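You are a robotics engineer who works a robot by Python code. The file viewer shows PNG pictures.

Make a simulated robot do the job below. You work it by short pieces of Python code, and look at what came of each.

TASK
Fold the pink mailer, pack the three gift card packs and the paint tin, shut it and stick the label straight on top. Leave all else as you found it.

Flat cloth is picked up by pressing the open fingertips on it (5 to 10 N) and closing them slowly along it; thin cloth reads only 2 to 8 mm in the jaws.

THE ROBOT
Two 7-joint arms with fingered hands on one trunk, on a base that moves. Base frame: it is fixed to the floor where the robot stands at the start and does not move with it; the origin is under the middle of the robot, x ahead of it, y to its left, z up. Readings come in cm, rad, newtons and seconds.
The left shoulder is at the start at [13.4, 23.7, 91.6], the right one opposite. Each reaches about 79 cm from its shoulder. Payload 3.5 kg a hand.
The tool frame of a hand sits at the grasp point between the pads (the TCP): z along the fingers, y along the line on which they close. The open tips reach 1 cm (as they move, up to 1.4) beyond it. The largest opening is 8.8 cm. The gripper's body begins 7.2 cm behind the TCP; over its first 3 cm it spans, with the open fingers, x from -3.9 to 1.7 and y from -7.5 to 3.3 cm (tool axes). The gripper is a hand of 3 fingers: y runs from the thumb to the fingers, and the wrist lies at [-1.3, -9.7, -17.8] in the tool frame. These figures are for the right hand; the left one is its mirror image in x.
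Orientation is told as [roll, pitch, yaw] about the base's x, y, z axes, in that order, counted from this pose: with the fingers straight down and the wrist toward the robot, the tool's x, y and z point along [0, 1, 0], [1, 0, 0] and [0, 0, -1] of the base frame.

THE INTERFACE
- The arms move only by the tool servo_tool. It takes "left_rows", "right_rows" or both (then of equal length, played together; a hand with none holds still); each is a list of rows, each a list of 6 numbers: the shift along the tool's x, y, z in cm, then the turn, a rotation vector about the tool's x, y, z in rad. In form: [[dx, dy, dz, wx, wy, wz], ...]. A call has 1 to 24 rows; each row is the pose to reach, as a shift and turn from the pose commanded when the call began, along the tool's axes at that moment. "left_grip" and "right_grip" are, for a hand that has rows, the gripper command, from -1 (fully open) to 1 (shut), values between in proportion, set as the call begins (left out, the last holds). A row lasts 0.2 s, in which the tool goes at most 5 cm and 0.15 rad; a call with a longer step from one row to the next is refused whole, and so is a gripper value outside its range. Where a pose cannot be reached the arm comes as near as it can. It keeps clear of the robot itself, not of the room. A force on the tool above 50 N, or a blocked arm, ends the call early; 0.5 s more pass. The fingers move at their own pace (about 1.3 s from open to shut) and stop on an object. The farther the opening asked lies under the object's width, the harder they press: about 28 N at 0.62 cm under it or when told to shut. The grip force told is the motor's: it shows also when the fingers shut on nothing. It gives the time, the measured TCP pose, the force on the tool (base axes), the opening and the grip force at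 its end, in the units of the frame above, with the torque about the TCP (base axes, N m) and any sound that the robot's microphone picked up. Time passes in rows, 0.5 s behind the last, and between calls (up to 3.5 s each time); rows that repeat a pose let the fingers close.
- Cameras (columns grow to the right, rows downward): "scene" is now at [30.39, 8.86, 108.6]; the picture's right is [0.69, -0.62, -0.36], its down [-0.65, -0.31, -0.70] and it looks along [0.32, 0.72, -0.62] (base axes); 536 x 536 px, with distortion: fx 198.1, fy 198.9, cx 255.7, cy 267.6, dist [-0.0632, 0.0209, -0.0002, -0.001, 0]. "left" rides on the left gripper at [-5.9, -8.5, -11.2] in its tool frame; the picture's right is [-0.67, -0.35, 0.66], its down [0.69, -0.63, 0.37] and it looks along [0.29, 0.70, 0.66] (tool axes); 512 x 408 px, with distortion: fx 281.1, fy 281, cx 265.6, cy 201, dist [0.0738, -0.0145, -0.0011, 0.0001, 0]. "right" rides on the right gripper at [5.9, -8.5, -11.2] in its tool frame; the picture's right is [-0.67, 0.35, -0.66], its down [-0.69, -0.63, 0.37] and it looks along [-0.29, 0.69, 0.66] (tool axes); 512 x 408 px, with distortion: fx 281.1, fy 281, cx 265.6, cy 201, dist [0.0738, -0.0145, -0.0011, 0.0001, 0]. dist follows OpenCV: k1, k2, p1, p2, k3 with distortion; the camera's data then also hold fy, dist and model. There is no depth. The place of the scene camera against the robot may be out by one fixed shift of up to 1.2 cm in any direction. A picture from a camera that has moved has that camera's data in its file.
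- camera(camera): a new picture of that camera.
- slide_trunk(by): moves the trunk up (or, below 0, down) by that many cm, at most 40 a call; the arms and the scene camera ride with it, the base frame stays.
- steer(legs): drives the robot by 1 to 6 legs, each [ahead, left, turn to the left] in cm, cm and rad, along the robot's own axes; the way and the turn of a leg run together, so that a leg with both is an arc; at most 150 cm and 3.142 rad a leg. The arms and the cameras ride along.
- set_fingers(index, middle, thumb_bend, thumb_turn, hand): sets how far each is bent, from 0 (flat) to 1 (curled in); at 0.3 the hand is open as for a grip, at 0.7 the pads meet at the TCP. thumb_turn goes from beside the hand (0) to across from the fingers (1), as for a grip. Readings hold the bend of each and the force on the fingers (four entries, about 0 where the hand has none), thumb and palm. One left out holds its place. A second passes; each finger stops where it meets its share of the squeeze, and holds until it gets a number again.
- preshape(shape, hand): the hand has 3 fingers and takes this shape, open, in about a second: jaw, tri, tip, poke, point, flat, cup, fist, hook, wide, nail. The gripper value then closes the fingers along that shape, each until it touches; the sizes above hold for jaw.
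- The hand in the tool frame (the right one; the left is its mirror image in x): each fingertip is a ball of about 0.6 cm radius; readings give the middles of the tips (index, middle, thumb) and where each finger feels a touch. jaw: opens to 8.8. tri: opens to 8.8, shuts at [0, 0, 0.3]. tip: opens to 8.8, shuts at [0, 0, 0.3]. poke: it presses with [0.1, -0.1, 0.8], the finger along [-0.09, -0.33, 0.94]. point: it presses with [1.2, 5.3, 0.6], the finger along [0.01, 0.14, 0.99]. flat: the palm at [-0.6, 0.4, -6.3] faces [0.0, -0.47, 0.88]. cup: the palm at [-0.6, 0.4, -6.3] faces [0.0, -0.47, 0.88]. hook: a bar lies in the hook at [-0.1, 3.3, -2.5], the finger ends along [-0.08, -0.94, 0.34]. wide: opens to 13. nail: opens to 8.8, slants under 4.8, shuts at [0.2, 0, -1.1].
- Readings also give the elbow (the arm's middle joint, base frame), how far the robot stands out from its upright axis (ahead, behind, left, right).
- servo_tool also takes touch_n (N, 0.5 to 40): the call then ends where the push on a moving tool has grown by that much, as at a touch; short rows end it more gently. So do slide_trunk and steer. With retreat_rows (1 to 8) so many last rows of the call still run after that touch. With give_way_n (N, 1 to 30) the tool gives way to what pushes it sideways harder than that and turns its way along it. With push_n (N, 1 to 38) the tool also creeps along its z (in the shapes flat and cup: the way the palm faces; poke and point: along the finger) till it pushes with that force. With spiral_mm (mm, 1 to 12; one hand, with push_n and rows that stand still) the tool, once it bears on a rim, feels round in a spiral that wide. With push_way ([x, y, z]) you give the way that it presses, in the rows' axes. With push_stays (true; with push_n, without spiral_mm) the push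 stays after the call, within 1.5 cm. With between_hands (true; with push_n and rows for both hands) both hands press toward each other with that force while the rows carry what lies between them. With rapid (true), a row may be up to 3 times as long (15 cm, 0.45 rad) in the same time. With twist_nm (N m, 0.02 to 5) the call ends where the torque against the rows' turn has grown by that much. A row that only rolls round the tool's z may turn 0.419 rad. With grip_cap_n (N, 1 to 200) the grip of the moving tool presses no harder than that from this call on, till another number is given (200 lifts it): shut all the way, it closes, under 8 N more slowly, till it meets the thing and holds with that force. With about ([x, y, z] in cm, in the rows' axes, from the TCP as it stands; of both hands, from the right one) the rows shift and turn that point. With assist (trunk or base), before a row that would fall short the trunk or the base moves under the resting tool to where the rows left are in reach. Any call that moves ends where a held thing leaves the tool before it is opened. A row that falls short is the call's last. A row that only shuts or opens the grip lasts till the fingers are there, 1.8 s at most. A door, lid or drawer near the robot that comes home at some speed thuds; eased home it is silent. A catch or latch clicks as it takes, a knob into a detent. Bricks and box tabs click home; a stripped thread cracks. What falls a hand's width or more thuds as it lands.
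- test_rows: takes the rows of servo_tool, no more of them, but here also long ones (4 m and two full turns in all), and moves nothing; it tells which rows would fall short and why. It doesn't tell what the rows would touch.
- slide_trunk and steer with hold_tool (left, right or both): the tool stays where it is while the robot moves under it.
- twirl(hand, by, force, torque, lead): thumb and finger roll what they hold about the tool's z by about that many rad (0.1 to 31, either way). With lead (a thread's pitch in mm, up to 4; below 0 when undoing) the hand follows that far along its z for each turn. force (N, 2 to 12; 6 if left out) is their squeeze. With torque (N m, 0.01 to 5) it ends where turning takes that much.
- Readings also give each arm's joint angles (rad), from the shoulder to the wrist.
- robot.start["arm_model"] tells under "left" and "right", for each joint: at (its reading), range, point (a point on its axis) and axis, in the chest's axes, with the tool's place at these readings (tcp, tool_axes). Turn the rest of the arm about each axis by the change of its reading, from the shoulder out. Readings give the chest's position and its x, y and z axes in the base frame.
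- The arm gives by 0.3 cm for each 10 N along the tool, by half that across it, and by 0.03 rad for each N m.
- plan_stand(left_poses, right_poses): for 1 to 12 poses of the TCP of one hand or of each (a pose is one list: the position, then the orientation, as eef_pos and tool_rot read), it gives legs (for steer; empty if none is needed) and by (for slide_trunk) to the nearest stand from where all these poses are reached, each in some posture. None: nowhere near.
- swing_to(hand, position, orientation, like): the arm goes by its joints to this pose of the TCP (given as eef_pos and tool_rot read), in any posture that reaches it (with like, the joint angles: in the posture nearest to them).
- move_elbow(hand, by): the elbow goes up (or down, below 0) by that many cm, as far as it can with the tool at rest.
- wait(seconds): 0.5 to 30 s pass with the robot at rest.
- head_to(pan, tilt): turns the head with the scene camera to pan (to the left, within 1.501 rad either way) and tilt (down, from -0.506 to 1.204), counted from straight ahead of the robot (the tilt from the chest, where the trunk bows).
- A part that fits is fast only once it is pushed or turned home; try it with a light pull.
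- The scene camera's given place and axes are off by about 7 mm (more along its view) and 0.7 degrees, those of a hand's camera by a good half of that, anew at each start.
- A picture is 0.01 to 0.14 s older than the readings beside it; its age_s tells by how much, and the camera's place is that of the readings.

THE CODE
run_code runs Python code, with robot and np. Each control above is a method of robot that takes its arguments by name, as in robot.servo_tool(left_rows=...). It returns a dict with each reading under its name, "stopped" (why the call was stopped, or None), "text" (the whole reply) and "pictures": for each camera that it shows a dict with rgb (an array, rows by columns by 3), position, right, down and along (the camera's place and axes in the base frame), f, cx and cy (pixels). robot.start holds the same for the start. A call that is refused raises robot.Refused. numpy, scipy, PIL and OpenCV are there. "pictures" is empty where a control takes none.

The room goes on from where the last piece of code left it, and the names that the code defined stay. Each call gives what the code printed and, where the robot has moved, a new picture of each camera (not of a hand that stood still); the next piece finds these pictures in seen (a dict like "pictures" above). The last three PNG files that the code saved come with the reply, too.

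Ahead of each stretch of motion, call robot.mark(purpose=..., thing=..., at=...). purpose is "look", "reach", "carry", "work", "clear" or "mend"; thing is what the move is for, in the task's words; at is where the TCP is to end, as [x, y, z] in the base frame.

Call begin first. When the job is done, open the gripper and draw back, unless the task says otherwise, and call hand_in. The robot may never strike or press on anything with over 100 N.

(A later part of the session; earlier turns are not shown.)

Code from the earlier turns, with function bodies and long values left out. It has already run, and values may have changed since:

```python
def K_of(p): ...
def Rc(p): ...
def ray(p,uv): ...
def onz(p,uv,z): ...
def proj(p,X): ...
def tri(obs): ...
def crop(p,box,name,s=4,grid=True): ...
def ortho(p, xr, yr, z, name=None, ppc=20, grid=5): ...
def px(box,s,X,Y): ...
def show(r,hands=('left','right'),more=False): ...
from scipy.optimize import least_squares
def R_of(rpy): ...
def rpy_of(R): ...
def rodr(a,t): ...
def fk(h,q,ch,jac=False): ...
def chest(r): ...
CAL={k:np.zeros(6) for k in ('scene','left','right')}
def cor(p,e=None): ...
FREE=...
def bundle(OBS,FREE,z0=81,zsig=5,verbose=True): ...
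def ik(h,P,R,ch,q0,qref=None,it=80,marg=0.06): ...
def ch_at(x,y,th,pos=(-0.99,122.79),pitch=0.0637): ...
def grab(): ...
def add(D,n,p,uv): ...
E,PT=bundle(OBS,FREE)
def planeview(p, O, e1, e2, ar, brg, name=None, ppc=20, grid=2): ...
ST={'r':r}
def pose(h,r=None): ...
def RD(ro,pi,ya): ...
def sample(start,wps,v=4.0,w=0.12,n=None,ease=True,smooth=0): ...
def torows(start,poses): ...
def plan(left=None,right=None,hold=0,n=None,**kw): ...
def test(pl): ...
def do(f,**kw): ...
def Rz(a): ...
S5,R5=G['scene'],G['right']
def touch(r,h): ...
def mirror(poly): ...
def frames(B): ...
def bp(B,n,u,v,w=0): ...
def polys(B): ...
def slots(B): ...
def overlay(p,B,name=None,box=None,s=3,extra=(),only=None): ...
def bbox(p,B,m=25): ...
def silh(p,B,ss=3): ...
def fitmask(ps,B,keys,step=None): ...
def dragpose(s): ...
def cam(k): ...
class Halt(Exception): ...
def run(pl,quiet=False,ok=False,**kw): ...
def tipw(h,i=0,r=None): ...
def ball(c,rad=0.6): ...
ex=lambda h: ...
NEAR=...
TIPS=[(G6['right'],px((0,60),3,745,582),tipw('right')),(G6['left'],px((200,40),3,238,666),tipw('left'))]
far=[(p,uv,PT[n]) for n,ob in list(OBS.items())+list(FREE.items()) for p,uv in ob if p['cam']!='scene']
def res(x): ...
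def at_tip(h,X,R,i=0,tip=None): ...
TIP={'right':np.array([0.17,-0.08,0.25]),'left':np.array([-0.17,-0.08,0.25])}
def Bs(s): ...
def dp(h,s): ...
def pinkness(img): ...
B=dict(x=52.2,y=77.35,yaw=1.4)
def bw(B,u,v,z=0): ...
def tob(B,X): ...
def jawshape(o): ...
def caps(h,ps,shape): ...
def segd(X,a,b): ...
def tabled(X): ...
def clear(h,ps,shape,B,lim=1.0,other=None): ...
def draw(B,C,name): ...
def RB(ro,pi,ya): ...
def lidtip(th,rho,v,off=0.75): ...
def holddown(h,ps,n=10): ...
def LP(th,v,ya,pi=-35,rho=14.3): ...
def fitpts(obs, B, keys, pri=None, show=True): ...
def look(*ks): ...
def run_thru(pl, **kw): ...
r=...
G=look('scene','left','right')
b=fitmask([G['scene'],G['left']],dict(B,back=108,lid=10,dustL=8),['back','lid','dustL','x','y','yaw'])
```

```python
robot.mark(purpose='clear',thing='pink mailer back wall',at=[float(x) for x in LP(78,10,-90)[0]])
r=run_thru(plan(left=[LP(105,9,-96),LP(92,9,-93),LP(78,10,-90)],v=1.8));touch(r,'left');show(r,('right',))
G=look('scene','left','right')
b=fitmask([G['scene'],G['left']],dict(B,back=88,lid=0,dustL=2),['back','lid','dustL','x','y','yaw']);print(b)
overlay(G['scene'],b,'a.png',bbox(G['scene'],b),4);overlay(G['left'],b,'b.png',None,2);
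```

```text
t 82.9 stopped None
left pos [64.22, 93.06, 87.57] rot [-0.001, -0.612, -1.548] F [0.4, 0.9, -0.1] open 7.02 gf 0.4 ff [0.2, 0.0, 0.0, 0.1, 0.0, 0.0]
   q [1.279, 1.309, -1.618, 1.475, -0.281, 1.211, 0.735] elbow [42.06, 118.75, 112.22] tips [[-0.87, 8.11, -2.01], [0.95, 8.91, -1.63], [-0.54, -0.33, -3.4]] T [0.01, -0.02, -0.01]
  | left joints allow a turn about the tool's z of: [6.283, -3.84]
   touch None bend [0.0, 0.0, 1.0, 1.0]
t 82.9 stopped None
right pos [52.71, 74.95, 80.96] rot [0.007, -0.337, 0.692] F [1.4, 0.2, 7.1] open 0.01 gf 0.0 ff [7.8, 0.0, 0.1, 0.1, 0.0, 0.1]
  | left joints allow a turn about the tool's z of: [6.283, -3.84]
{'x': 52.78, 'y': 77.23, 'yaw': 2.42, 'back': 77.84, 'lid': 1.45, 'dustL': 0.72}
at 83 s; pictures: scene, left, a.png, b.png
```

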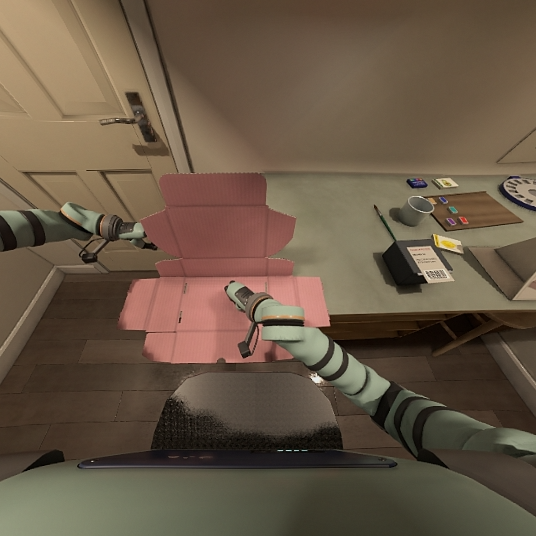

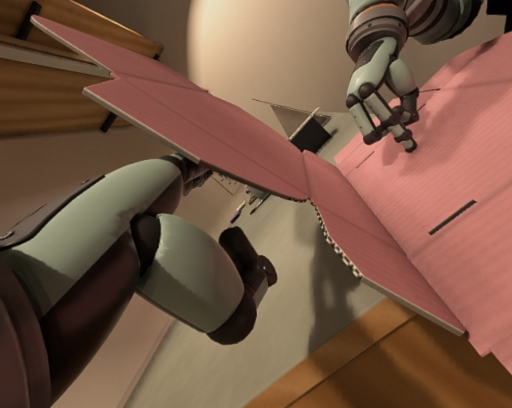

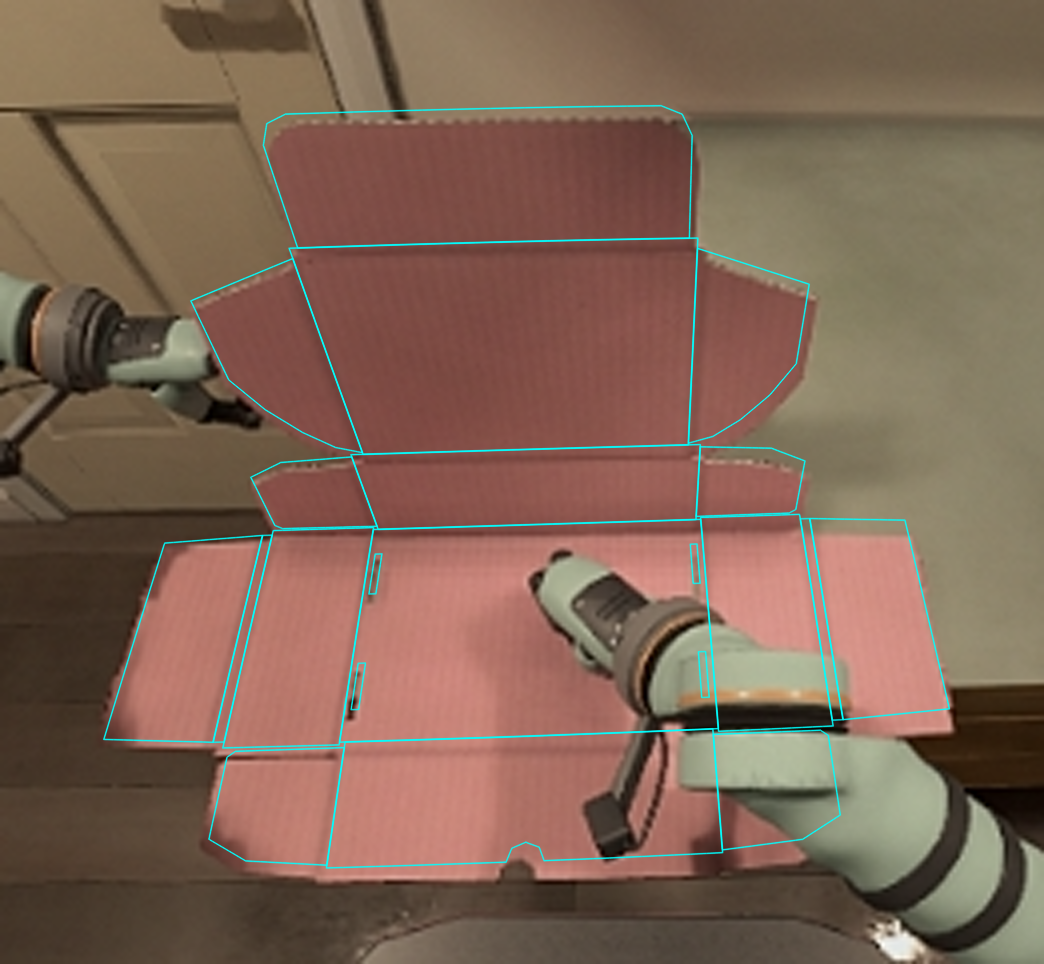

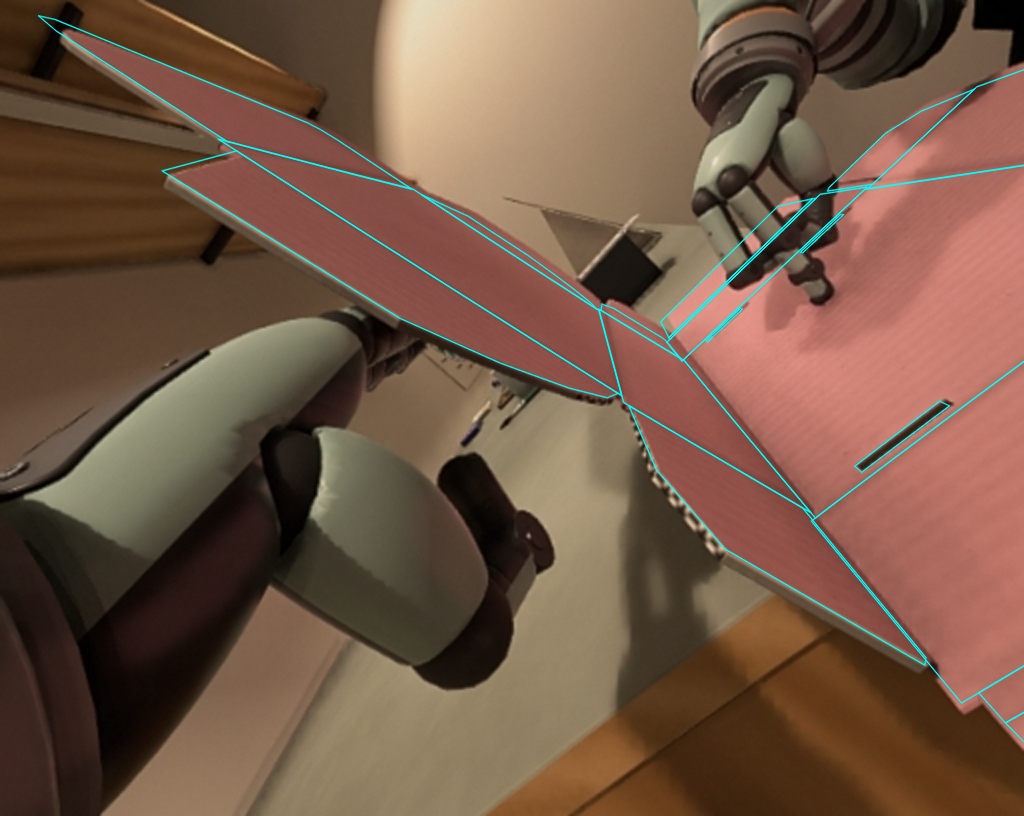

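```python
S7=G['scene'];L7=G['left'];R7=G['right'];r7=ST['r']
Bo=dict(x=74.009,y=57.617,yaw=17.74)
overlay(S5,Bo,'a.png',(195,165,380,305),6);
marks=[ball(PT[n],0.15) for n in FREE]
overlay(S7,B,'b.png',(350,170,536,320),6,extra=marks,only=[]);
overlay(R7,B,'c.png',None,2);
print(S5['position'],S7['position'],S5['along'],S7['along'])
```

```text
[ 31.7   70.57 131.08] [ 32.19  70.57 130.24] [ 0.537 -0.005 -0.844] [ 0.529 -0.005 -0.848]
at 83 s; pictures: a.png, b.png, c.png
```

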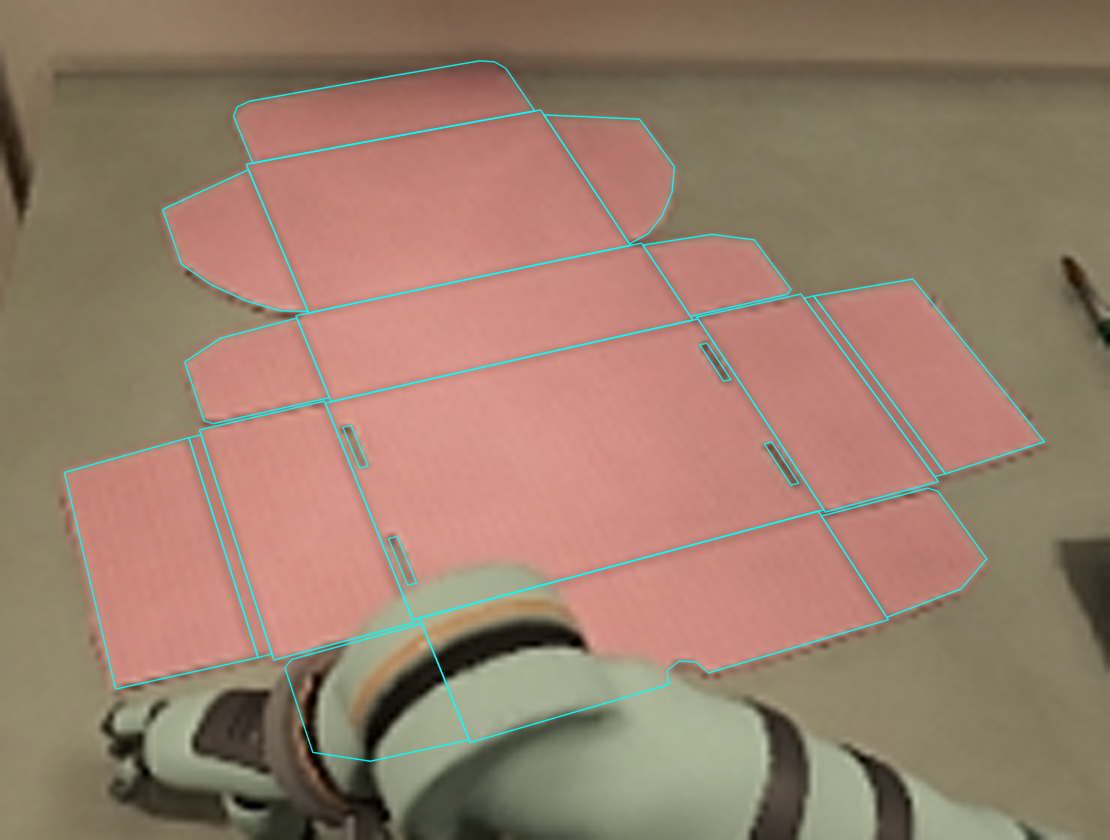

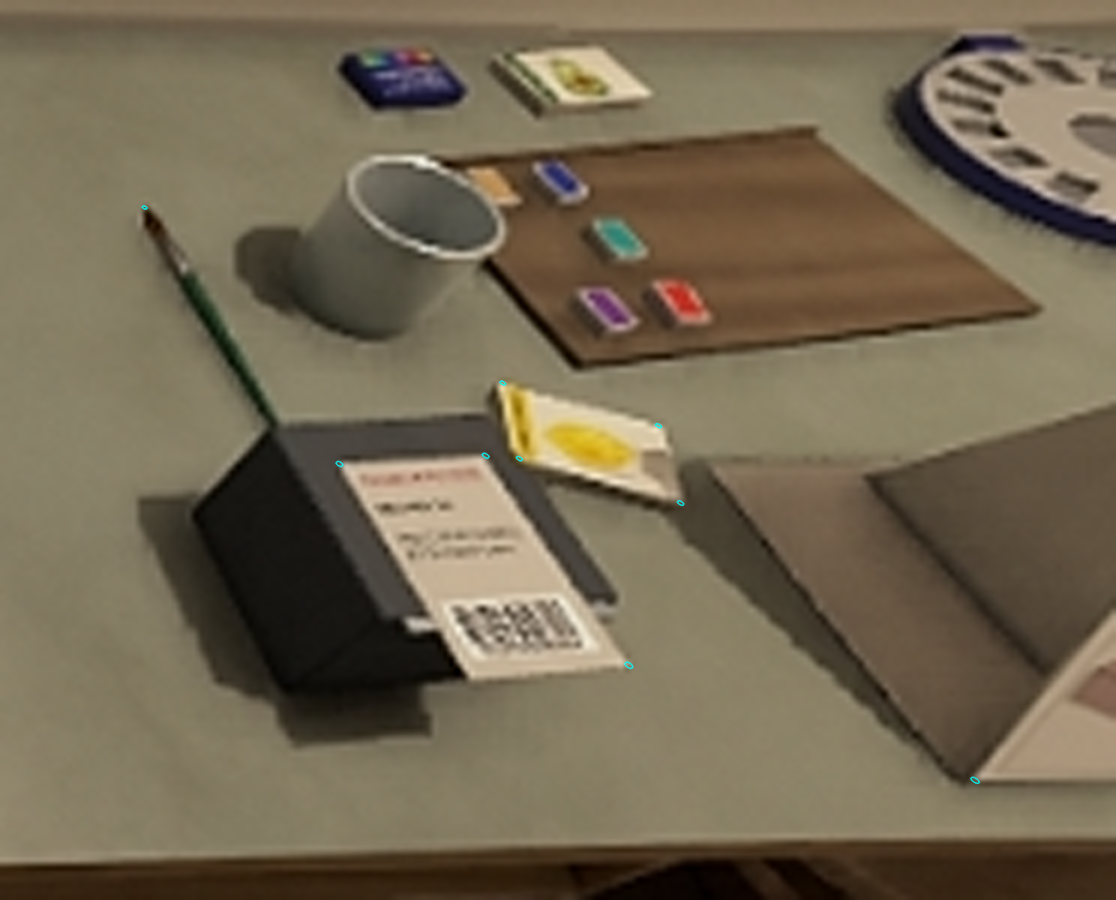

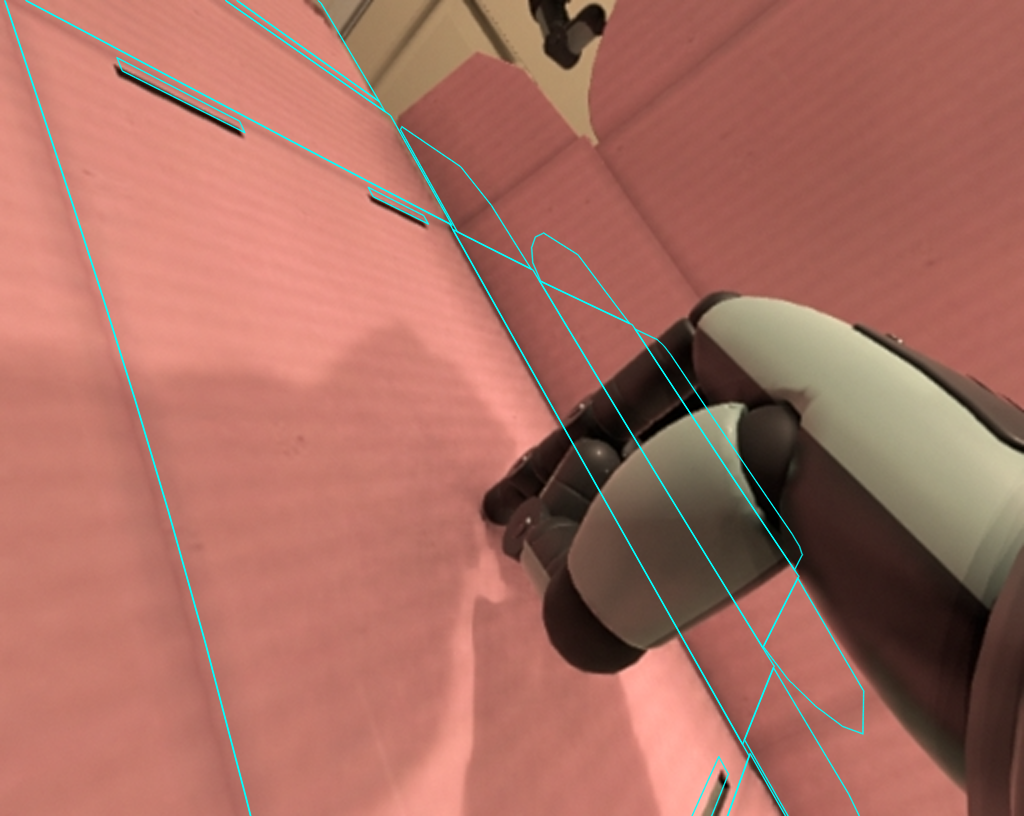

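```python
for pi,ya,u in [(-19,38,0.45),(-28,25,0.45),(-30,38,0.45),(-19,38,-1.2),(-26,30,-1)]:
    ps=at_tip('right',bw(B,u,-2,0.5),RB(0,pi,ya),tip=TIP['right'])
    print(pi,ya,u,clear('right',ps,'poke',dict(B,back=126,lid=8),lim=1.5))
    test(plan(right=[ps]))
for th in (90,110,130):
    for rho in (14.3,11):
        ps=LP(th,9,-90-(th-80)*0.25,rho=rho);print(th,rho,clear('left',ps,'spat',dict(B,back=th-4,lid=8),lim=0.5))
```

```text
-19 38 0.45 [('flange', 'lid', 0.2), ('flange', 'dustR', 0.6), ('wrist', 'lid', -0.5), ('wrist', 'tuck', -0.2), ('wrist', 'dustR', -0.5), ('palm', 'lid', -0.5), ('idx1', 'lid', 0.7), ('idx2', 'base', 0.1), ('idx2', 'TABLE', 0.1), ('mid', 'back', 1.1), ('mid', 'lid', -0.1)]
1 rows: every row is in reach
right fingertips at the last pose, as now bent (base frame): [[52.8, 75.6, 80.4], [52.1, 73.7, 84.3], [51.4, 74.8, 83.8]]
-28 25 0.45 [('palm', 'lid', 0.4), ('idx1', 'lid', 1.3), ('idx2', 'base', 0.1), ('idx2', 'TABLE', 0.1), ('mid', 'lid', 0.7), ('thumb', 'base', 1.3), ('thumb', 'TABLE', 1.3)]
3 rows: every row is in reach
right fingertips at the last pose, as now bent (base frame): [[52.8, 75.6, 80.5], [51.2, 73.7, 84.0], [50.8, 74.9, 83.5]]
-30 38 0.45 [('palm', 'lid', 0.4), ('idx1', 'lid', 1.4), ('idx2', 'base', 0.1), ('idx2', 'TABLE', 0.1), ('mid', 'lid', 0.6), ('thumb', 'base', 1.1), ('thumb', 'TABLE', 1.2)]
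2 rows: every row is in reach
right fingertips at the last pose, as now bent (base frame): [[52.8, 75.6, 80.5], [51.5, 73.3, 83.9], [50.9, 74.5, 83.5]]
-19 38 -1.2 [('flange', 'lid', 1.3), ('wrist', 'lid', 0.6), ('wrist', 'tuck', 0.8), ('wrist', 'dustR', 0.6), ('palm', 'lid', 0.7), ('idx2', 'base', 0.0), ('idx2', 'TABLE', 0.1), ('mid', 'lid', 1.0)]
1 rows: every row is in reach
right fingertips at the last pose, as now bent (base frame): [[51.2, 75.6, 80.4], [50.4, 73.7, 84.3], [49.7, 74.8, 83.8]]
-26 30 -1 [('palm', 'lid', 1.2), ('idx2', 'base', 0.0), ('idx2', 'TABLE', 0.1), ('mid', 'lid', 1.5), ('thumb', 'base', 1.4)]
2 rows: every row is in reach
right fingertips at the last pose, as now bent (base frame): [[51.4, 75.5, 80.5], [50.0, 73.6, 84.1], [49.5, 74.8, 83.6]]
90 14.3 [('idx1', 'dustL', 0.2), ('idx2', 'lid', 0.1), ('idx2', 'dustL', 0.3)]
90 11 [('idx1', 'dustL', -0.0), ('idx2', 'lid', -0.2), ('idx2', 'dustL', 0.0), ('thumb', 'ebL', -0.0), ('thumb', 'ebL', 0.3)]
110 14.3 [('idx1', 'dustL', 0.5), ('idx2', 'lid', 0.1), ('idx2', 'dustL', 0.4)]
110 11 [('idx1', 'dustL', 0.2), ('idx2', 'lid', -0.2), ('idx2', 'dustL', 0.2), ('thumb', 'ebL', -1.1), ('thumb', 'ebL', -0.5)]
130 14.3 [('idx2', 'lid', 0.1), ('idx2', 'dustL', 0.4)]
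130 11 [('idx1', 'dustL', 0.3), ('idx2', 'lid', -0.2), ('idx2', 'dustL', 0.2), ('thumb', 'ebL', -0.8), ('thumb', 'ebL', -0.2)]
at 83 s; pictures: scene
```

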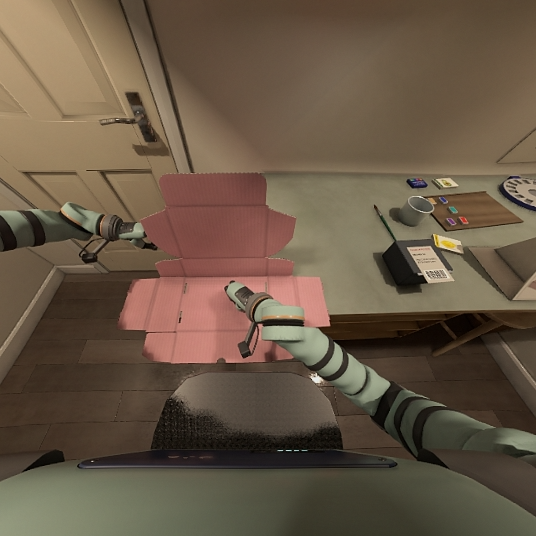

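```python
HOLD=at_tip('right',bw(B,-1,-2,0.5),RB(0,-28,30),tip=TIP['right'])
robot.mark(purpose='work',thing='pink mailer back wall',at=[float(x) for x in LP(132,9,-101)[0]])
P,R=pose('right')
r=run(plan(right=[(P+[0,0,0.6],R),(HOLD[0]+[0,0,0.6],HOLD[1])],v=1.5),quiet=True)
r=holddown('right',HOLD,14)
r=run_thru(plan(left=[LP(90,9,-93),LP(100,9,-95),LP(110,9,-97),LP(120,9,-99),LP(128,9,-100),LP(132,9,-101)],v=1.8,hold=2));touch(r,'left');show(r,('right',))
G=look('scene','left','right')
b=fitmask([G['scene']],dict(B,back=125,lid=10,dustL=2),['back','lid']);print(b)
overlay(G['scene'],b,'a.png',bbox(G['scene'],b),4);overlay(G['left'],b,'b.png',None,2);
```

```text
t 85.8 stopped None
right pos [51.27, 75.12, 81.03] rot [0.003, -0.5, 0.547] F [-4.0, -1.0, 13.8] open 0.01 gf 0.0 ff [13.4, 0.1, 0.0, 0.0, 0.0, 0.0]
   q [0.141, 0.223, -0.92, 2.204, -0.087, -1.145, 0.834] elbow [22.84, 42.02, 82.46] tips [[0.13, -0.07, 0.14], [-0.79, -0.37, -3.92], [0.59, -0.32, -3.44]] T [0.05, 0.02, 0.04]
  | right joints allow a turn about the tool's z of: [0.349, -4.014]
   miss right [-0.028 -0.037 -0.098] 0.7
t 89.3 stopped None
left pos [52.77, 91.26, 84.57] rot [-0.003, -0.615, -1.733] F [1.3, -1.4, 0.4] open 7.16 gf 1.3 ff [1.6, 0.0, 0.0, 0.1, 0.1, 0.0]
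   q [1.166, 1.419, -1.644, 1.794, -0.361, 1.136, 0.62] elbow [38.25, 120.7, 112.52] tips [[-1.55, 8.22, -2.45], [0.86, 8.95, -1.54], [-0.54, -0.33, -3.4]] T [0.0, 0.14, 0.08]
  | left joints allow a turn about the tool's z of: [6.283, -1.222]
   touch [[-1.96, 8.11, -2.14], None, None] bend [0.0, 0.0, 1.0, 1.0]
t 89.3 stopped None
right pos [51.37, 75.12, 80.73] rot [0.001, -0.5, 0.547] F [-4.9, -2.2, 12.5] open 0.01 gf 0.0 ff [12.6, 0.1, 0.0, 0.0, 0.0, 0.1]
  | left joints allow a turn about the tool's z of: [6.283, -1.222]
{'x': 52.2, 'y': 77.35, 'yaw': 1.4, 'back': 132.94, 'lid': 4.93, 'dustL': 2}
at 89 s; pictures: scene, right, left, a.png, b.png
```

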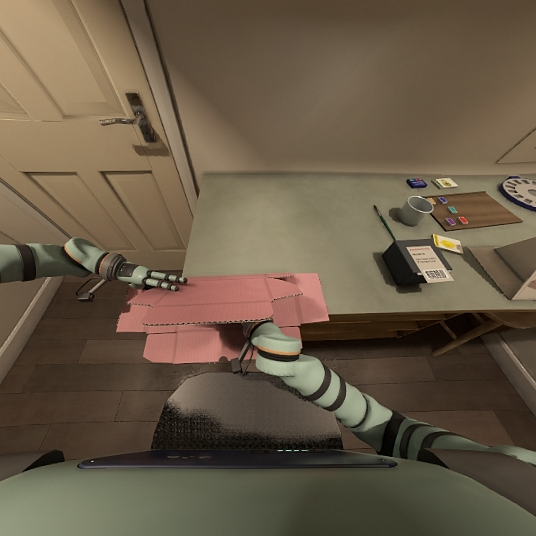

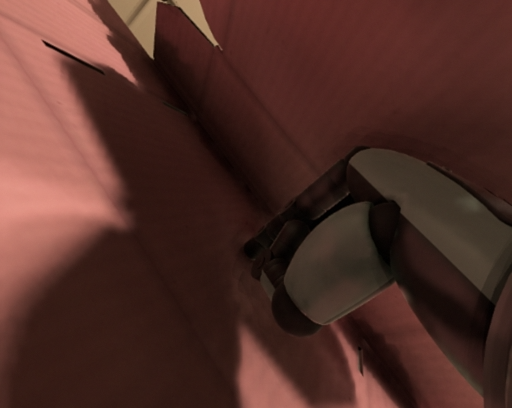

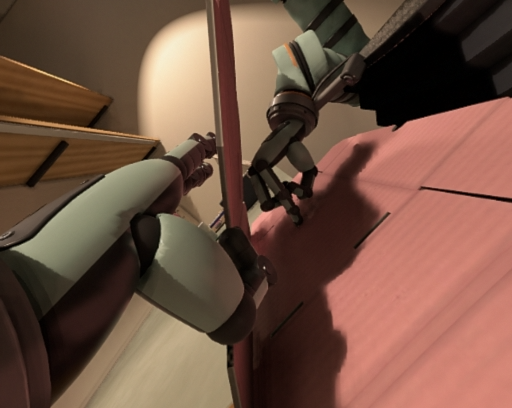

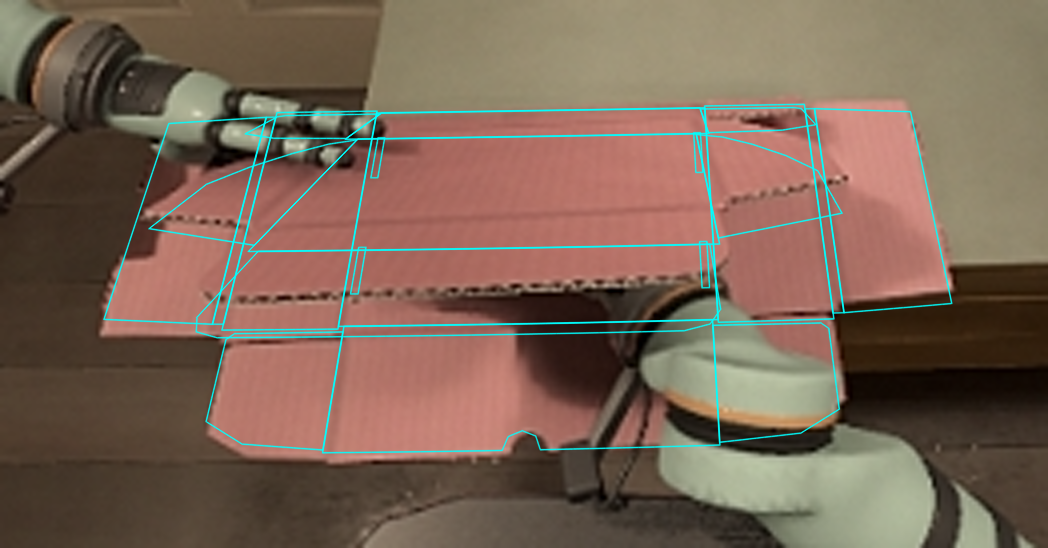

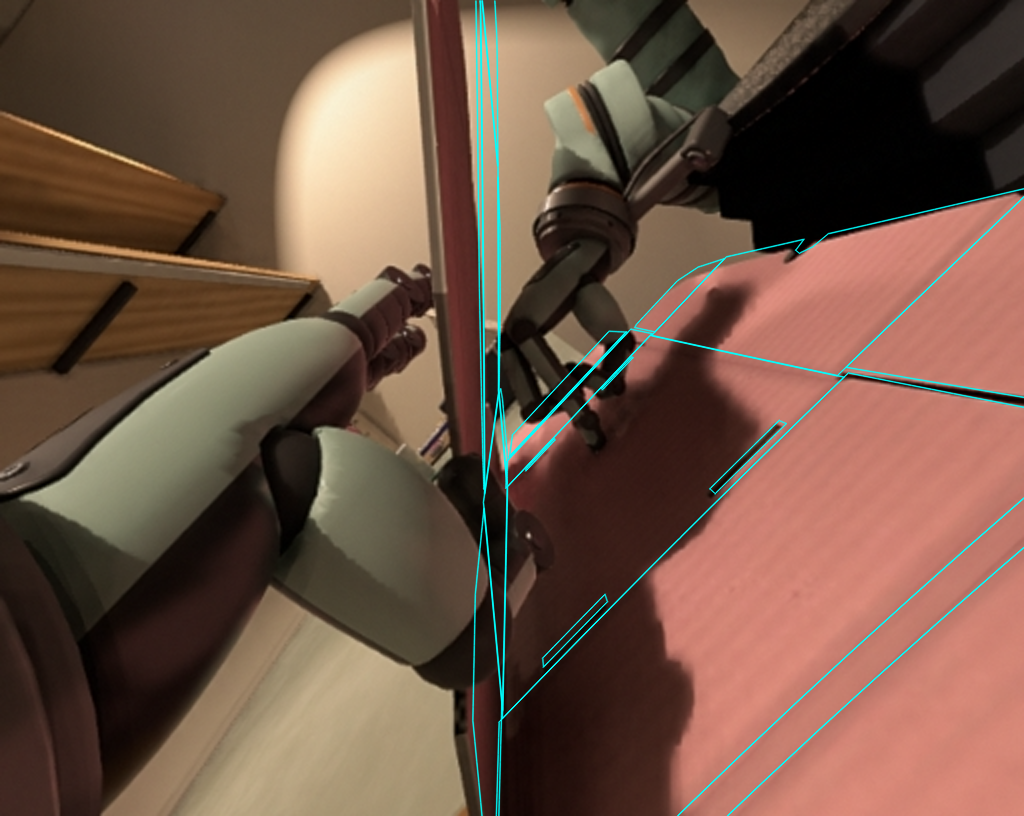

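```python
bx=bbox(G['scene'],b);S=G['scene']
o=[(S,px(bx,4,*a),n,m) for a,n,m in [((848,178),'dustR',(26.9,-17.05)),((143,215),'dustL',(26.9,17.05)),((101,335),'inL',(-7.1,26.9)),((951,288),'inR',(-7.1,-26.9)),((906,101),'inR',(7,-26.9)),((206,435),'efL',(-13.2,18.75)),((680,277),'tuck',(36.6,-7.6)),((728,205),'lid',(29.2,-10.7))]]
b=fitpts(o,dict(B,back=125,lid=8),['x','y','yaw','back','lid'],pri={'lid':4})
B.update(x=b['x']+0.1,y=b['y'],yaw=b['yaw'])
robot.mark(purpose='clear',thing='pink mailer back wall',at=[float(x) for x in LP(80,10,-90)[0]])
r=run_thru(plan(left=[LP(120,9,-99),LP(105,9,-96),LP(92,9,-93),LP(80,11,-90)],v=2.2));touch(r,'left');show(r,('right',))
G=look('scene','left','right')
b=fitmask([G['scene']],dict(B,back=90,lid=0),['back','lid']);print(b)
overlay(G['scene'],b,'a.png',bbox(G['scene'],b),4);overlay(G['left'],b,'b.png',None,2);
```

```text
{'x': 52.09, 'y': 77.24, 'yaw': 3.57, 'back': 129.73, 'lid': 4.12} 
 resid [-0.4  0.2  0.9 -0.2  1.   0.7  1.   0.3 -0.2 -0.1  2.3  0.3 -4.   0.5 -0.9 -0.9]
t 92.0 stopped None
left pos [62.5, 94.4, 88.21] rot [0.005, -0.606, -1.513] F [-0.2, -0.5, -0.1] open 7.03 gf 0.0 ff [0.1, 0.1, 0.0, 0.1, 0.1, 0.0]
   q [1.23, 1.382, -1.59, 1.555, -0.267, 1.161, 0.737] elbow [39.72, 119.52, 113.56] tips [[-0.94, 8.11, -2.12], [0.89, 9.02, -1.7], [-0.54, -0.33, -3.4]] T [0.0, 0.0, 0.01]
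  | left joints allow a turn about the tool's z of: [6.283, -2.967]
   touch None bend [0.0, 0.0, 1.0, 1.0]
t 92.0 stopped None
right pos [51.37, 75.13, 80.72] rot [0.001, -0.502, 0.547] F [-1.1, -1.0, 12.4] open 0.01 gf 0.1 ff [12.8, 0.0, 0.0, 0.0, 0.0, 0.1]
  | left joints allow a turn about the tool's z of: [6.283, -2.967]
{'x': 52.190000000000005, 'y': 77.24, 'yaw': 3.57, 'back': 90.0, 'lid': -0.18}
at 92 s; pictures: scene, left, a.png, b.png
```

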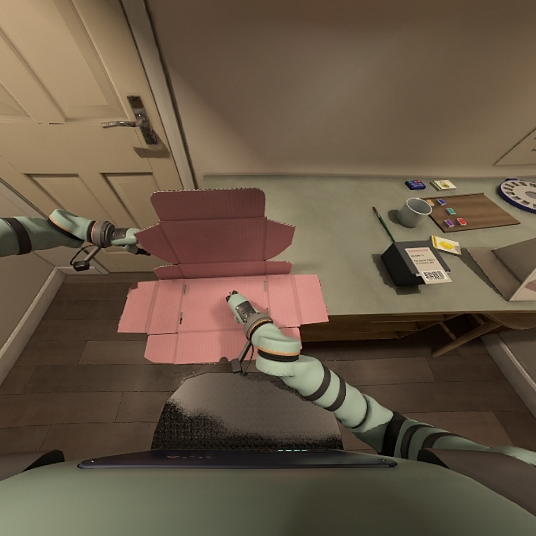

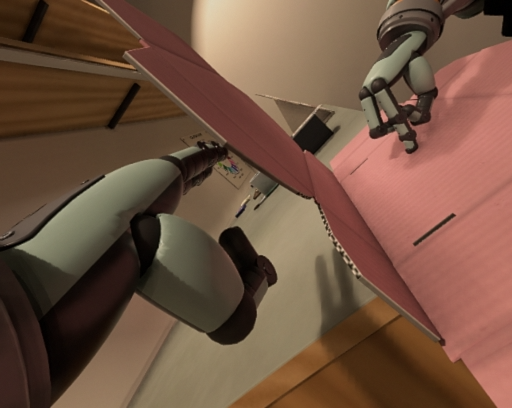

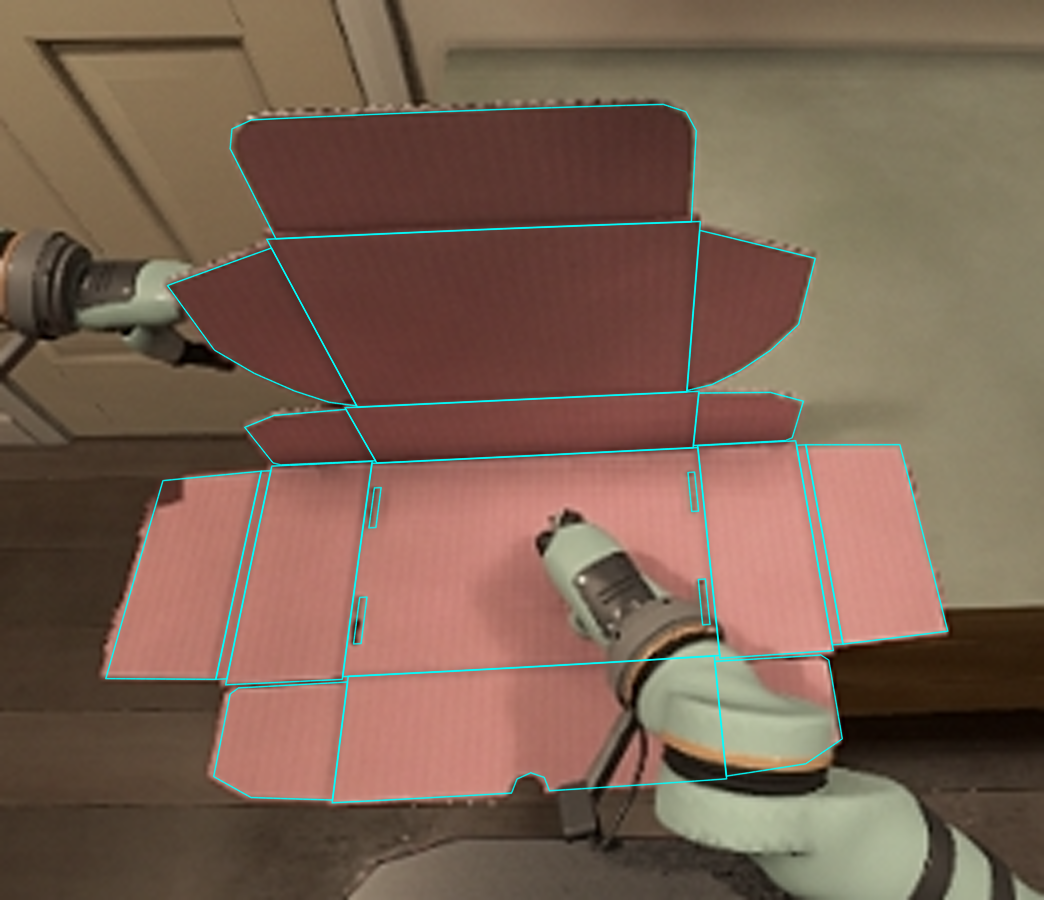

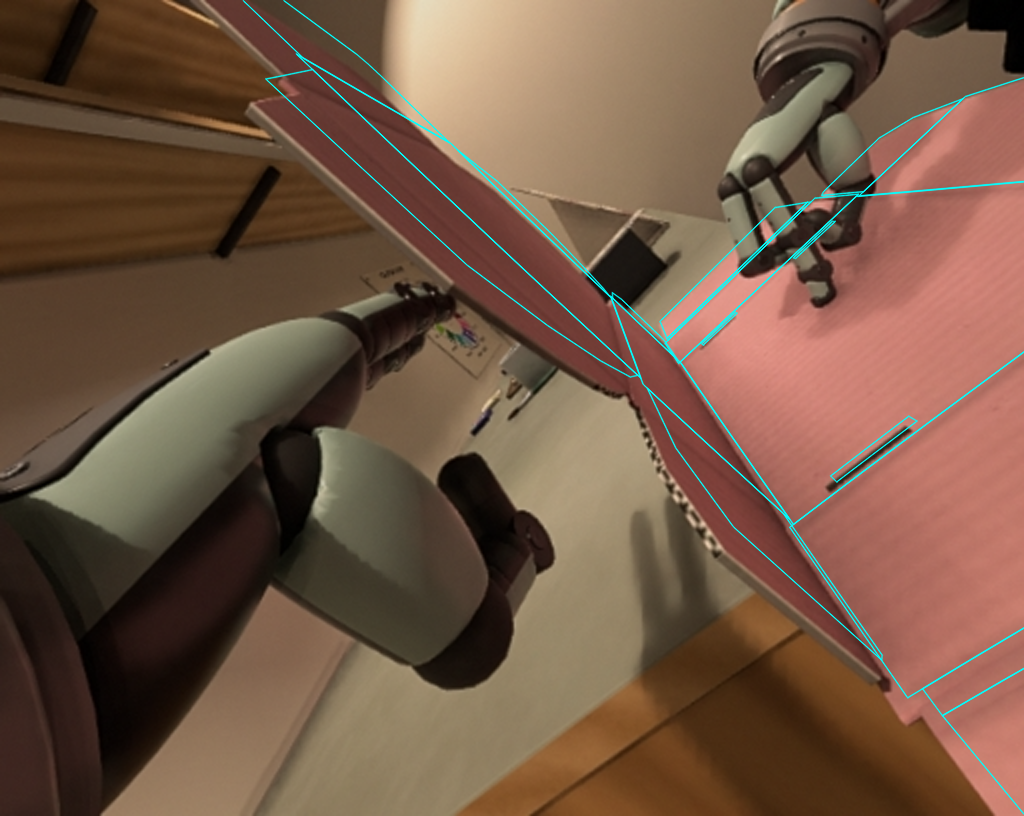

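```python
bx=bbox(G['scene'],b);S=G['scene'];L=G['left']
o=[(S,px(bx,4,*a),n,m) for a,n,m in [((815,258),'dustR',(26.9,-17.05)),((168,284),'dustL',(26.9,17.05)),((103,679),'inL',(-7.1,26.9)),((162,479),'inL',(7,26.9)),((948,631),'inR',(-7.1,-26.9)),((901,444),'inR',(7,-26.9)),((212,776),'efL',(-13.2,18.75)),((246,424),'ebL',(13.15,18.75)),((804,399),'ebR',(13.15,-18.75)),((843,738),'efR',(-13.2,-18.75))]]
oL=[(L,px((0,0),2,*a),n,m) for a,n,m in [((253,103),'dustL',(26.9,17.05)),((450,283),'dustL',(21.4,17.05)),((722,549),'ebL',(13.15,18.75)),((883,679),'ebL',(8.35,18.75)),((906,724),'outL',(7.78,19.15)),((829,489),'base',(5.6,11.2)),((910,428),'base',(2.5,11.2))]]
b1=fitpts(o,b,['x','y','yaw','back','lid'],pri={'lid':2})
b2_=fitpts(oL,b,['x','y','yaw','back','lid','outL'],pri={'lid':2,'outL':3})
b3=fitpts(o+oL,b,['x','y','yaw','back','lid','outL'],pri={'lid':2,'outL':3})
```

```text
{'x': 52.19, 'y': 77.22, 'yaw': 3.52, 'back': 89.19, 'lid': 0.84} 
 resid [ 0.1 -0.3 -0.1 -0.   1.  -0.4  0.3  0.3 -0.2 -0.  -0.4  0.2  0.5 -0.1 -0.4  0.6 -0.3  0.3 -0.4  0.2]
{'x': 52.46, 'y': 77.61, 'yaw': 3.43, 'back': 89.06, 'lid': 0.06, 'outL': -1.18} 
 resid [-3.8 -1.1 -0.3  0.2 -0.  -0.8 -2.4  0.2  0.4 -0.6  0.3 -0.1 -0.   0.2]
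{'x': 52.36, 'y': 77.51, 'yaw': 3.19, 'back': 88.71, 'lid': 0.73, 'outL': -1.58} 
 resid [-1.8 -1.5 -0.8 -2.3  1.1 -1.7  0.6 -0.2 -1.9  0.  -1.6  0.1 -1.3 -1.8 -1.3 -0.9 -1.6 -0.1 -2.5 -0.  -2.2 -1.5  0.3 -0.3 -0.5 -1.8 -3.  -1.5  0.2 -2.   0.3
 -0.9 -0.1 -0.6]
at 92 s; pictures: none, as the robot has not moved
```

```python
KNOWN=[(p,uv,bp(dict(x=70.038,y=57.47,yaw=17.172),'base',*m)) for p,uv,m in NEAR]+TIPS+far
def recal(k):
    ob=[o for o in KNOWN if o[0]['cam']==k]
    f=lambda x:np.concatenate([(proj(cor(p,x),X)[0]-uv)/(1+20/np.linalg.norm(X-p['position'])) for p,uv,X in ob]+[x[:3]/.4,x[3:]/.008])
    s=least_squares(f,CAL[k],loss='soft_l1');CAL[k]=s.x;print(k,s.x,np.abs(f(s.x)).mean().round(2))
KNOWN+=[(p,uv,bp(dict(b1,outL=-1.2),n,*m)) for p,uv,n,m in oL[1:]];recal('left')
B=dict(x=52.25,y=77.3,yaw=3.45,back=89,lid=0.5,outL=-1.2)
MT={'left':np.array([0.87,8.9,-1.7]),'right':np.array([-0.87,8.9,-1.7])}
def fronttip(th,rho,v,off=0.72):
    t=np.radians(th);return bw(B,-7.65-rho*np.cos(t)-off*np.sin(t),v,rho*np.sin(t)-off*np.cos(t))
def FP(th,pi,ya=-48,rho=5.6,v=4.5): return at_tip('left',fronttip(th,rho,v),RB(0,pi,ya),tip=MT['left'])
HOLD=at_tip('right',bw(B,0.3,-2.5,0.5),RB(0,-5,68),tip=TIP['right'])
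way=[at_tip('left',bw(B,9.5,21,15),RB(0,-30,-88),tip=MT['left']),at_tip('left',bw(B,-4,22,14),RB(0,-28,-75),tip=MT['left']),at_tip('left',bw(B,-16,14,7),RB(0,-30,-58),tip=MT['left']),at_tip('left',bw(B,-17.5,9.5,-1),RB(0,-33,-50),tip=MT['left']),FP(-9,-33)]
P,R=pose('right')
pl=plan(left=way,right=[(P+[0,0,0.8],R),(HOLD[0]+[0,0,1.0],HOLD[1])],smooth=1,v=3.6)
test(pl)
for i in range(len(pl['left'])): print(i,clear('left',pl['left'][i],'spat',B,other=caps('right',pl['right'][i],'poke')),clear('right',pl['right'][i],'poke',B,lim=0.5))
arc=[(0,-33),(20,-33),(40,-30),(60,-27),(80,-24),(100,-20),(115,-17),(128,-15)]
for th,pi in arc:
    b=dict(B,front=th);print(th,clear('left',FP(th,pi),'spat',b,other=caps('right',HOLD,'poke')),clear('right',HOLD,'poke',b,lim=1.5)[2:])
test({'left':[pl['left'][i] for i in range(2,len(pl['left']),3)]+[FP(*a) for a in arc],'right':[pl['right'][i] for i in range(2,len(pl['left']),3)]+[HOLD]*len(arc)});
```

```text
left [ 0.162 -0.4   -0.455 -0.004  0.003 -0.001] 0.65
19 rows: every row is in reach
left fingertips at the last pose, as now bent (base frame): [[37.3, 80.3, 78.6], [39.3, 81.0, 78.7], [32.1, 86.1, 75.1]]
right fingertips at the last pose, as now bent (base frame): [[53.1, 75.3, 81.2], [53.6, 74.0, 85.3], [52.4, 74.5, 84.8]]
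0 [] [('idx2', 'base', 0.3), ('idx2', 'TABLE', 0.3)]
1 [('idx2', 'dustL', 0.6)] []
2 [] []
3 [] []
4 [] []
5 [] []
6 [] []
7 [] []
8 [] []
9 [] []
10 [] []
11 [] []
12 [] []
13 [] []
14 [] []
15 [] []
16 [('mid2', 'front', 0.8)] []
17 [('mid2', 'front', 0.4)] []
18 [('mid1', 'front', 0.4), ('mid2', 'front', 0.5)] []
0 [('idx2', 'front', 0.2), ('mid1', 'front', -0.2), ('mid2', 'front', -0.3)] []
20 [('idx2', 'front', 0.8), ('mid1', 'front', 0.4), ('mid2', 'front', -0.1)] []
40 [('mid1', 'front', 0.9), ('mid2', 'front', -0.0)] []
60 [('mid2', 'front', 0.1)] []
80 [('mid2', 'front', 0.2)] []
100 [('mid2', 'front', 0.3)] []
115 [('mid2', 'front', 0.3)] []
128 [('mid2', 'front', 0.4)] [('thumb', 'front', 0.8)]
14 rows: left hand would fall short: row 10, 11, 12, 13, 14 (row 10: joint 4 at its end (1 is at the shoulder); short by 0.9 cm and 0.017 rad; the last pose is in reach with the trunk moved by 5.0 cm; with assist the robot looks for a place from which the rows are in reach)
left fingertips at the last pose, as now bent (base frame): [[45.6, 80.8, 85.3], [47.6, 81.5, 85.1], [39.9, 87.1, 84.4]]
right fingertips at the last pose, as now bent (base frame): [[53.0, 75.3, 80.2], [53.6, 74.0, 84.3], [52.4, 74.5, 83.8]]
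at 92 s; pictures: scene
```

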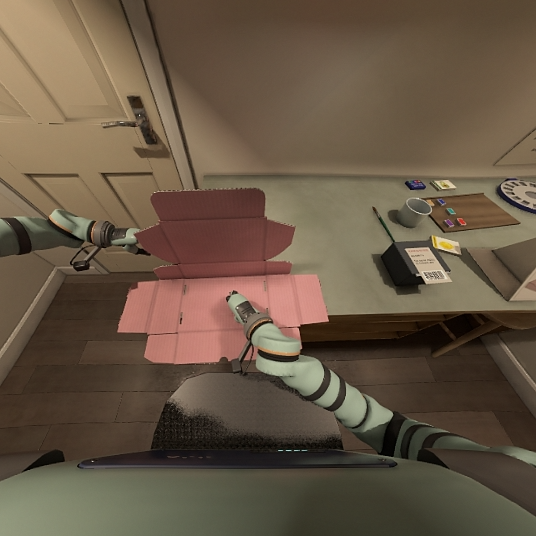

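```python
robot.mark(purpose='reach',thing='pink mailer front wall',at=[float(x) for x in FP(-9,-33)[0]])
r=do('slide_trunk',by=8,hold_tool='both');show(r,more=True);print(r['chest position'])
P,R=pose('right')
pl=plan(left=way,right=[(P+[0,0,0.8],R),(HOLD[0]+[0,0,1.0],HOLD[1])],smooth=1,v=3.6)
test({'left':[pl['left'][i] for i in range(2,len(pl['left']),3)]+[FP(*a) for a in arc],'right':[pl['right'][i] for i in range(2,len(pl['left']),3)]+[HOLD]*len(arc)});
```

```text
t 93.9 stopped None
left pos [62.45, 94.4, 88.17] rot [0.004, -0.608, -1.512] F [0.0, 0.0, -0.7] open 7.03 gf 0.1 ff [0.0, 0.0, 0.1, 0.1, 0.1, 0.0]
   q [1.066, 1.103, -1.642, 1.201, -0.265, 1.292, 0.564] elbow [40.94, 116.33, 115.65] tips [[-0.94, 8.11, -2.12], [0.89, 9.02, -1.7], [-0.54, -0.33, -3.4]] T [0.0, 0.0, 0.01]
right pos [51.42, 75.15, 80.73] rot [0.002, -0.496, 0.548] F [-1.5, -0.4, 13.1] open 0.01 gf 0.0 ff [13.8, 0.0, 0.0, 0.0, 0.1, 0.0]
   q [0.098, 0.253, -0.942, 1.878, -0.288, -0.805, 0.948] elbow [21.52, 41.26, 91.67] tips [[0.11, 0.33, 0.26], [-0.79, -0.37, -3.92], [0.59, -0.32, -3.44]] T [0.08, -0.04, 0.04]
[15.15, 70.73, 121.35]
14 rows: left hand would fall short: row 7, 8 (row 7: the arm would meet the robot's body; short by 2.2 cm and 0.017 rad; another posture of the arm reaches the last pose; with assist the robot looks for a place from which the rows are in reach)
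left fingertips at the last pose, as now bent (base frame): [[45.4, 80.8, 85.3], [47.4, 81.5, 85.2], [39.7, 87.1, 84.4]]
right fingertips at the last pose, as now bent (base frame): [[53.0, 75.2, 80.2], [53.5, 74.0, 84.4], [52.3, 74.5, 83.9]]
at 94 s; pictures: scene
```

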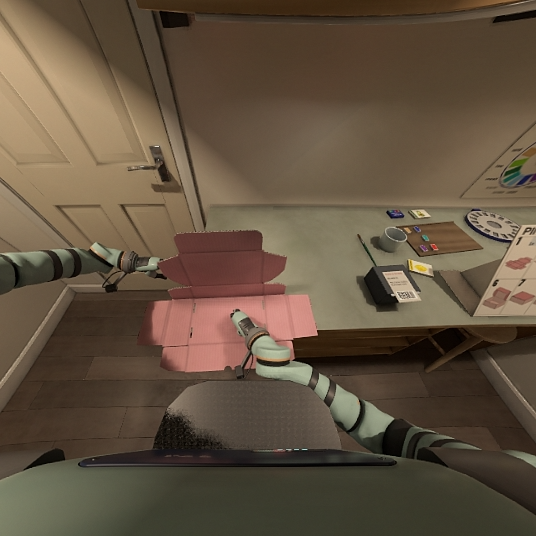

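```python
def FP(th,pi,ya=-64,rho=5.7,v=4.5): return at_tip('left',fronttip(th,rho,v),RB(0,pi,ya),tip=MT['left'])
way=[at_tip('left',bw(B,10,21,15),RB(0,-30,-88),tip=MT['left']),at_tip('left',bw(B,-4,22,14),RB(0,-28,-78),tip=MT['left']),at_tip('left',bw(B,-16,15,7),RB(0,-30,-70),tip=MT['left']),at_tip('left',bw(B,-17.2,11,-1.5),RB(0,-33,-68),tip=MT['left']),FP(-12,-33)]
pl=plan(left=way,right=[(P+[0,0,0.8],R),(HOLD[0]+[0,0,1.0],HOLD[1])],smooth=1,v=3.6)
test({'left':[pl['left'][i] for i in range(8,len(pl['left']),1)]+[FP(*a) for a in arc],'right':[pl['right'][i] for i in range(8,len(pl['left']),1)]+[HOLD]*len(arc)});
for i in range(len(pl['left'])): print(i,clear('left',pl['left'][i],'spat',B))
for th,pi in arc:
    b=dict(B,front=th);print(th,clear('left',FP(th,pi),'spat',b,other=caps('right',HOLD,'poke')))
```

```text
18 rows: every row is in reach
left fingertips at the last pose, as now bent (base frame): [[45.3, 81.4, 85.4], [47.5, 81.5, 85.3], [41.6, 89.0, 84.5]]
right fingertips at the last pose, as now bent (base frame): [[53.0, 75.2, 80.2], [53.5, 74.0, 84.4], [52.3, 74.5, 83.9]]
0 []
1 [('idx2', 'dustL', 0.7)]
2 []
3 []
4 []
5 []
6 []
7 []
8 []
9 []
10 []
11 []
12 []
13 []
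14 []
15 [('mid2', 'front', 0.8)]
16 [('mid1', 'front', 0.7), ('mid2', 'front', 0.8)]
17 [('mid1', 'front', 0.6), ('mid2', 'front', 0.8)]
0 [('idx1', 'front', 0.9), ('idx2', 'front', 0.3), ('mid1', 'front', -0.5), ('mid1', 'efL', 0.9), ('mid2', 'front', -0.3)]
20 [('idx2', 'front', 0.9), ('mid1', 'front', -0.0), ('mid2', 'front', -0.2)]
40 [('mid1', 'front', 0.3), ('mid2', 'front', -0.1)]
60 [('mid1', 'front', 0.7), ('mid2', 'front', 0.0)]
80 [('mid2', 'front', 0.1)]
100 [('mid2', 'front', 0.2)]
115 [('mid2', 'front', 0.3)]
128 [('mid2', 'front', 0.4)]
at 94 s; pictures: scene
```

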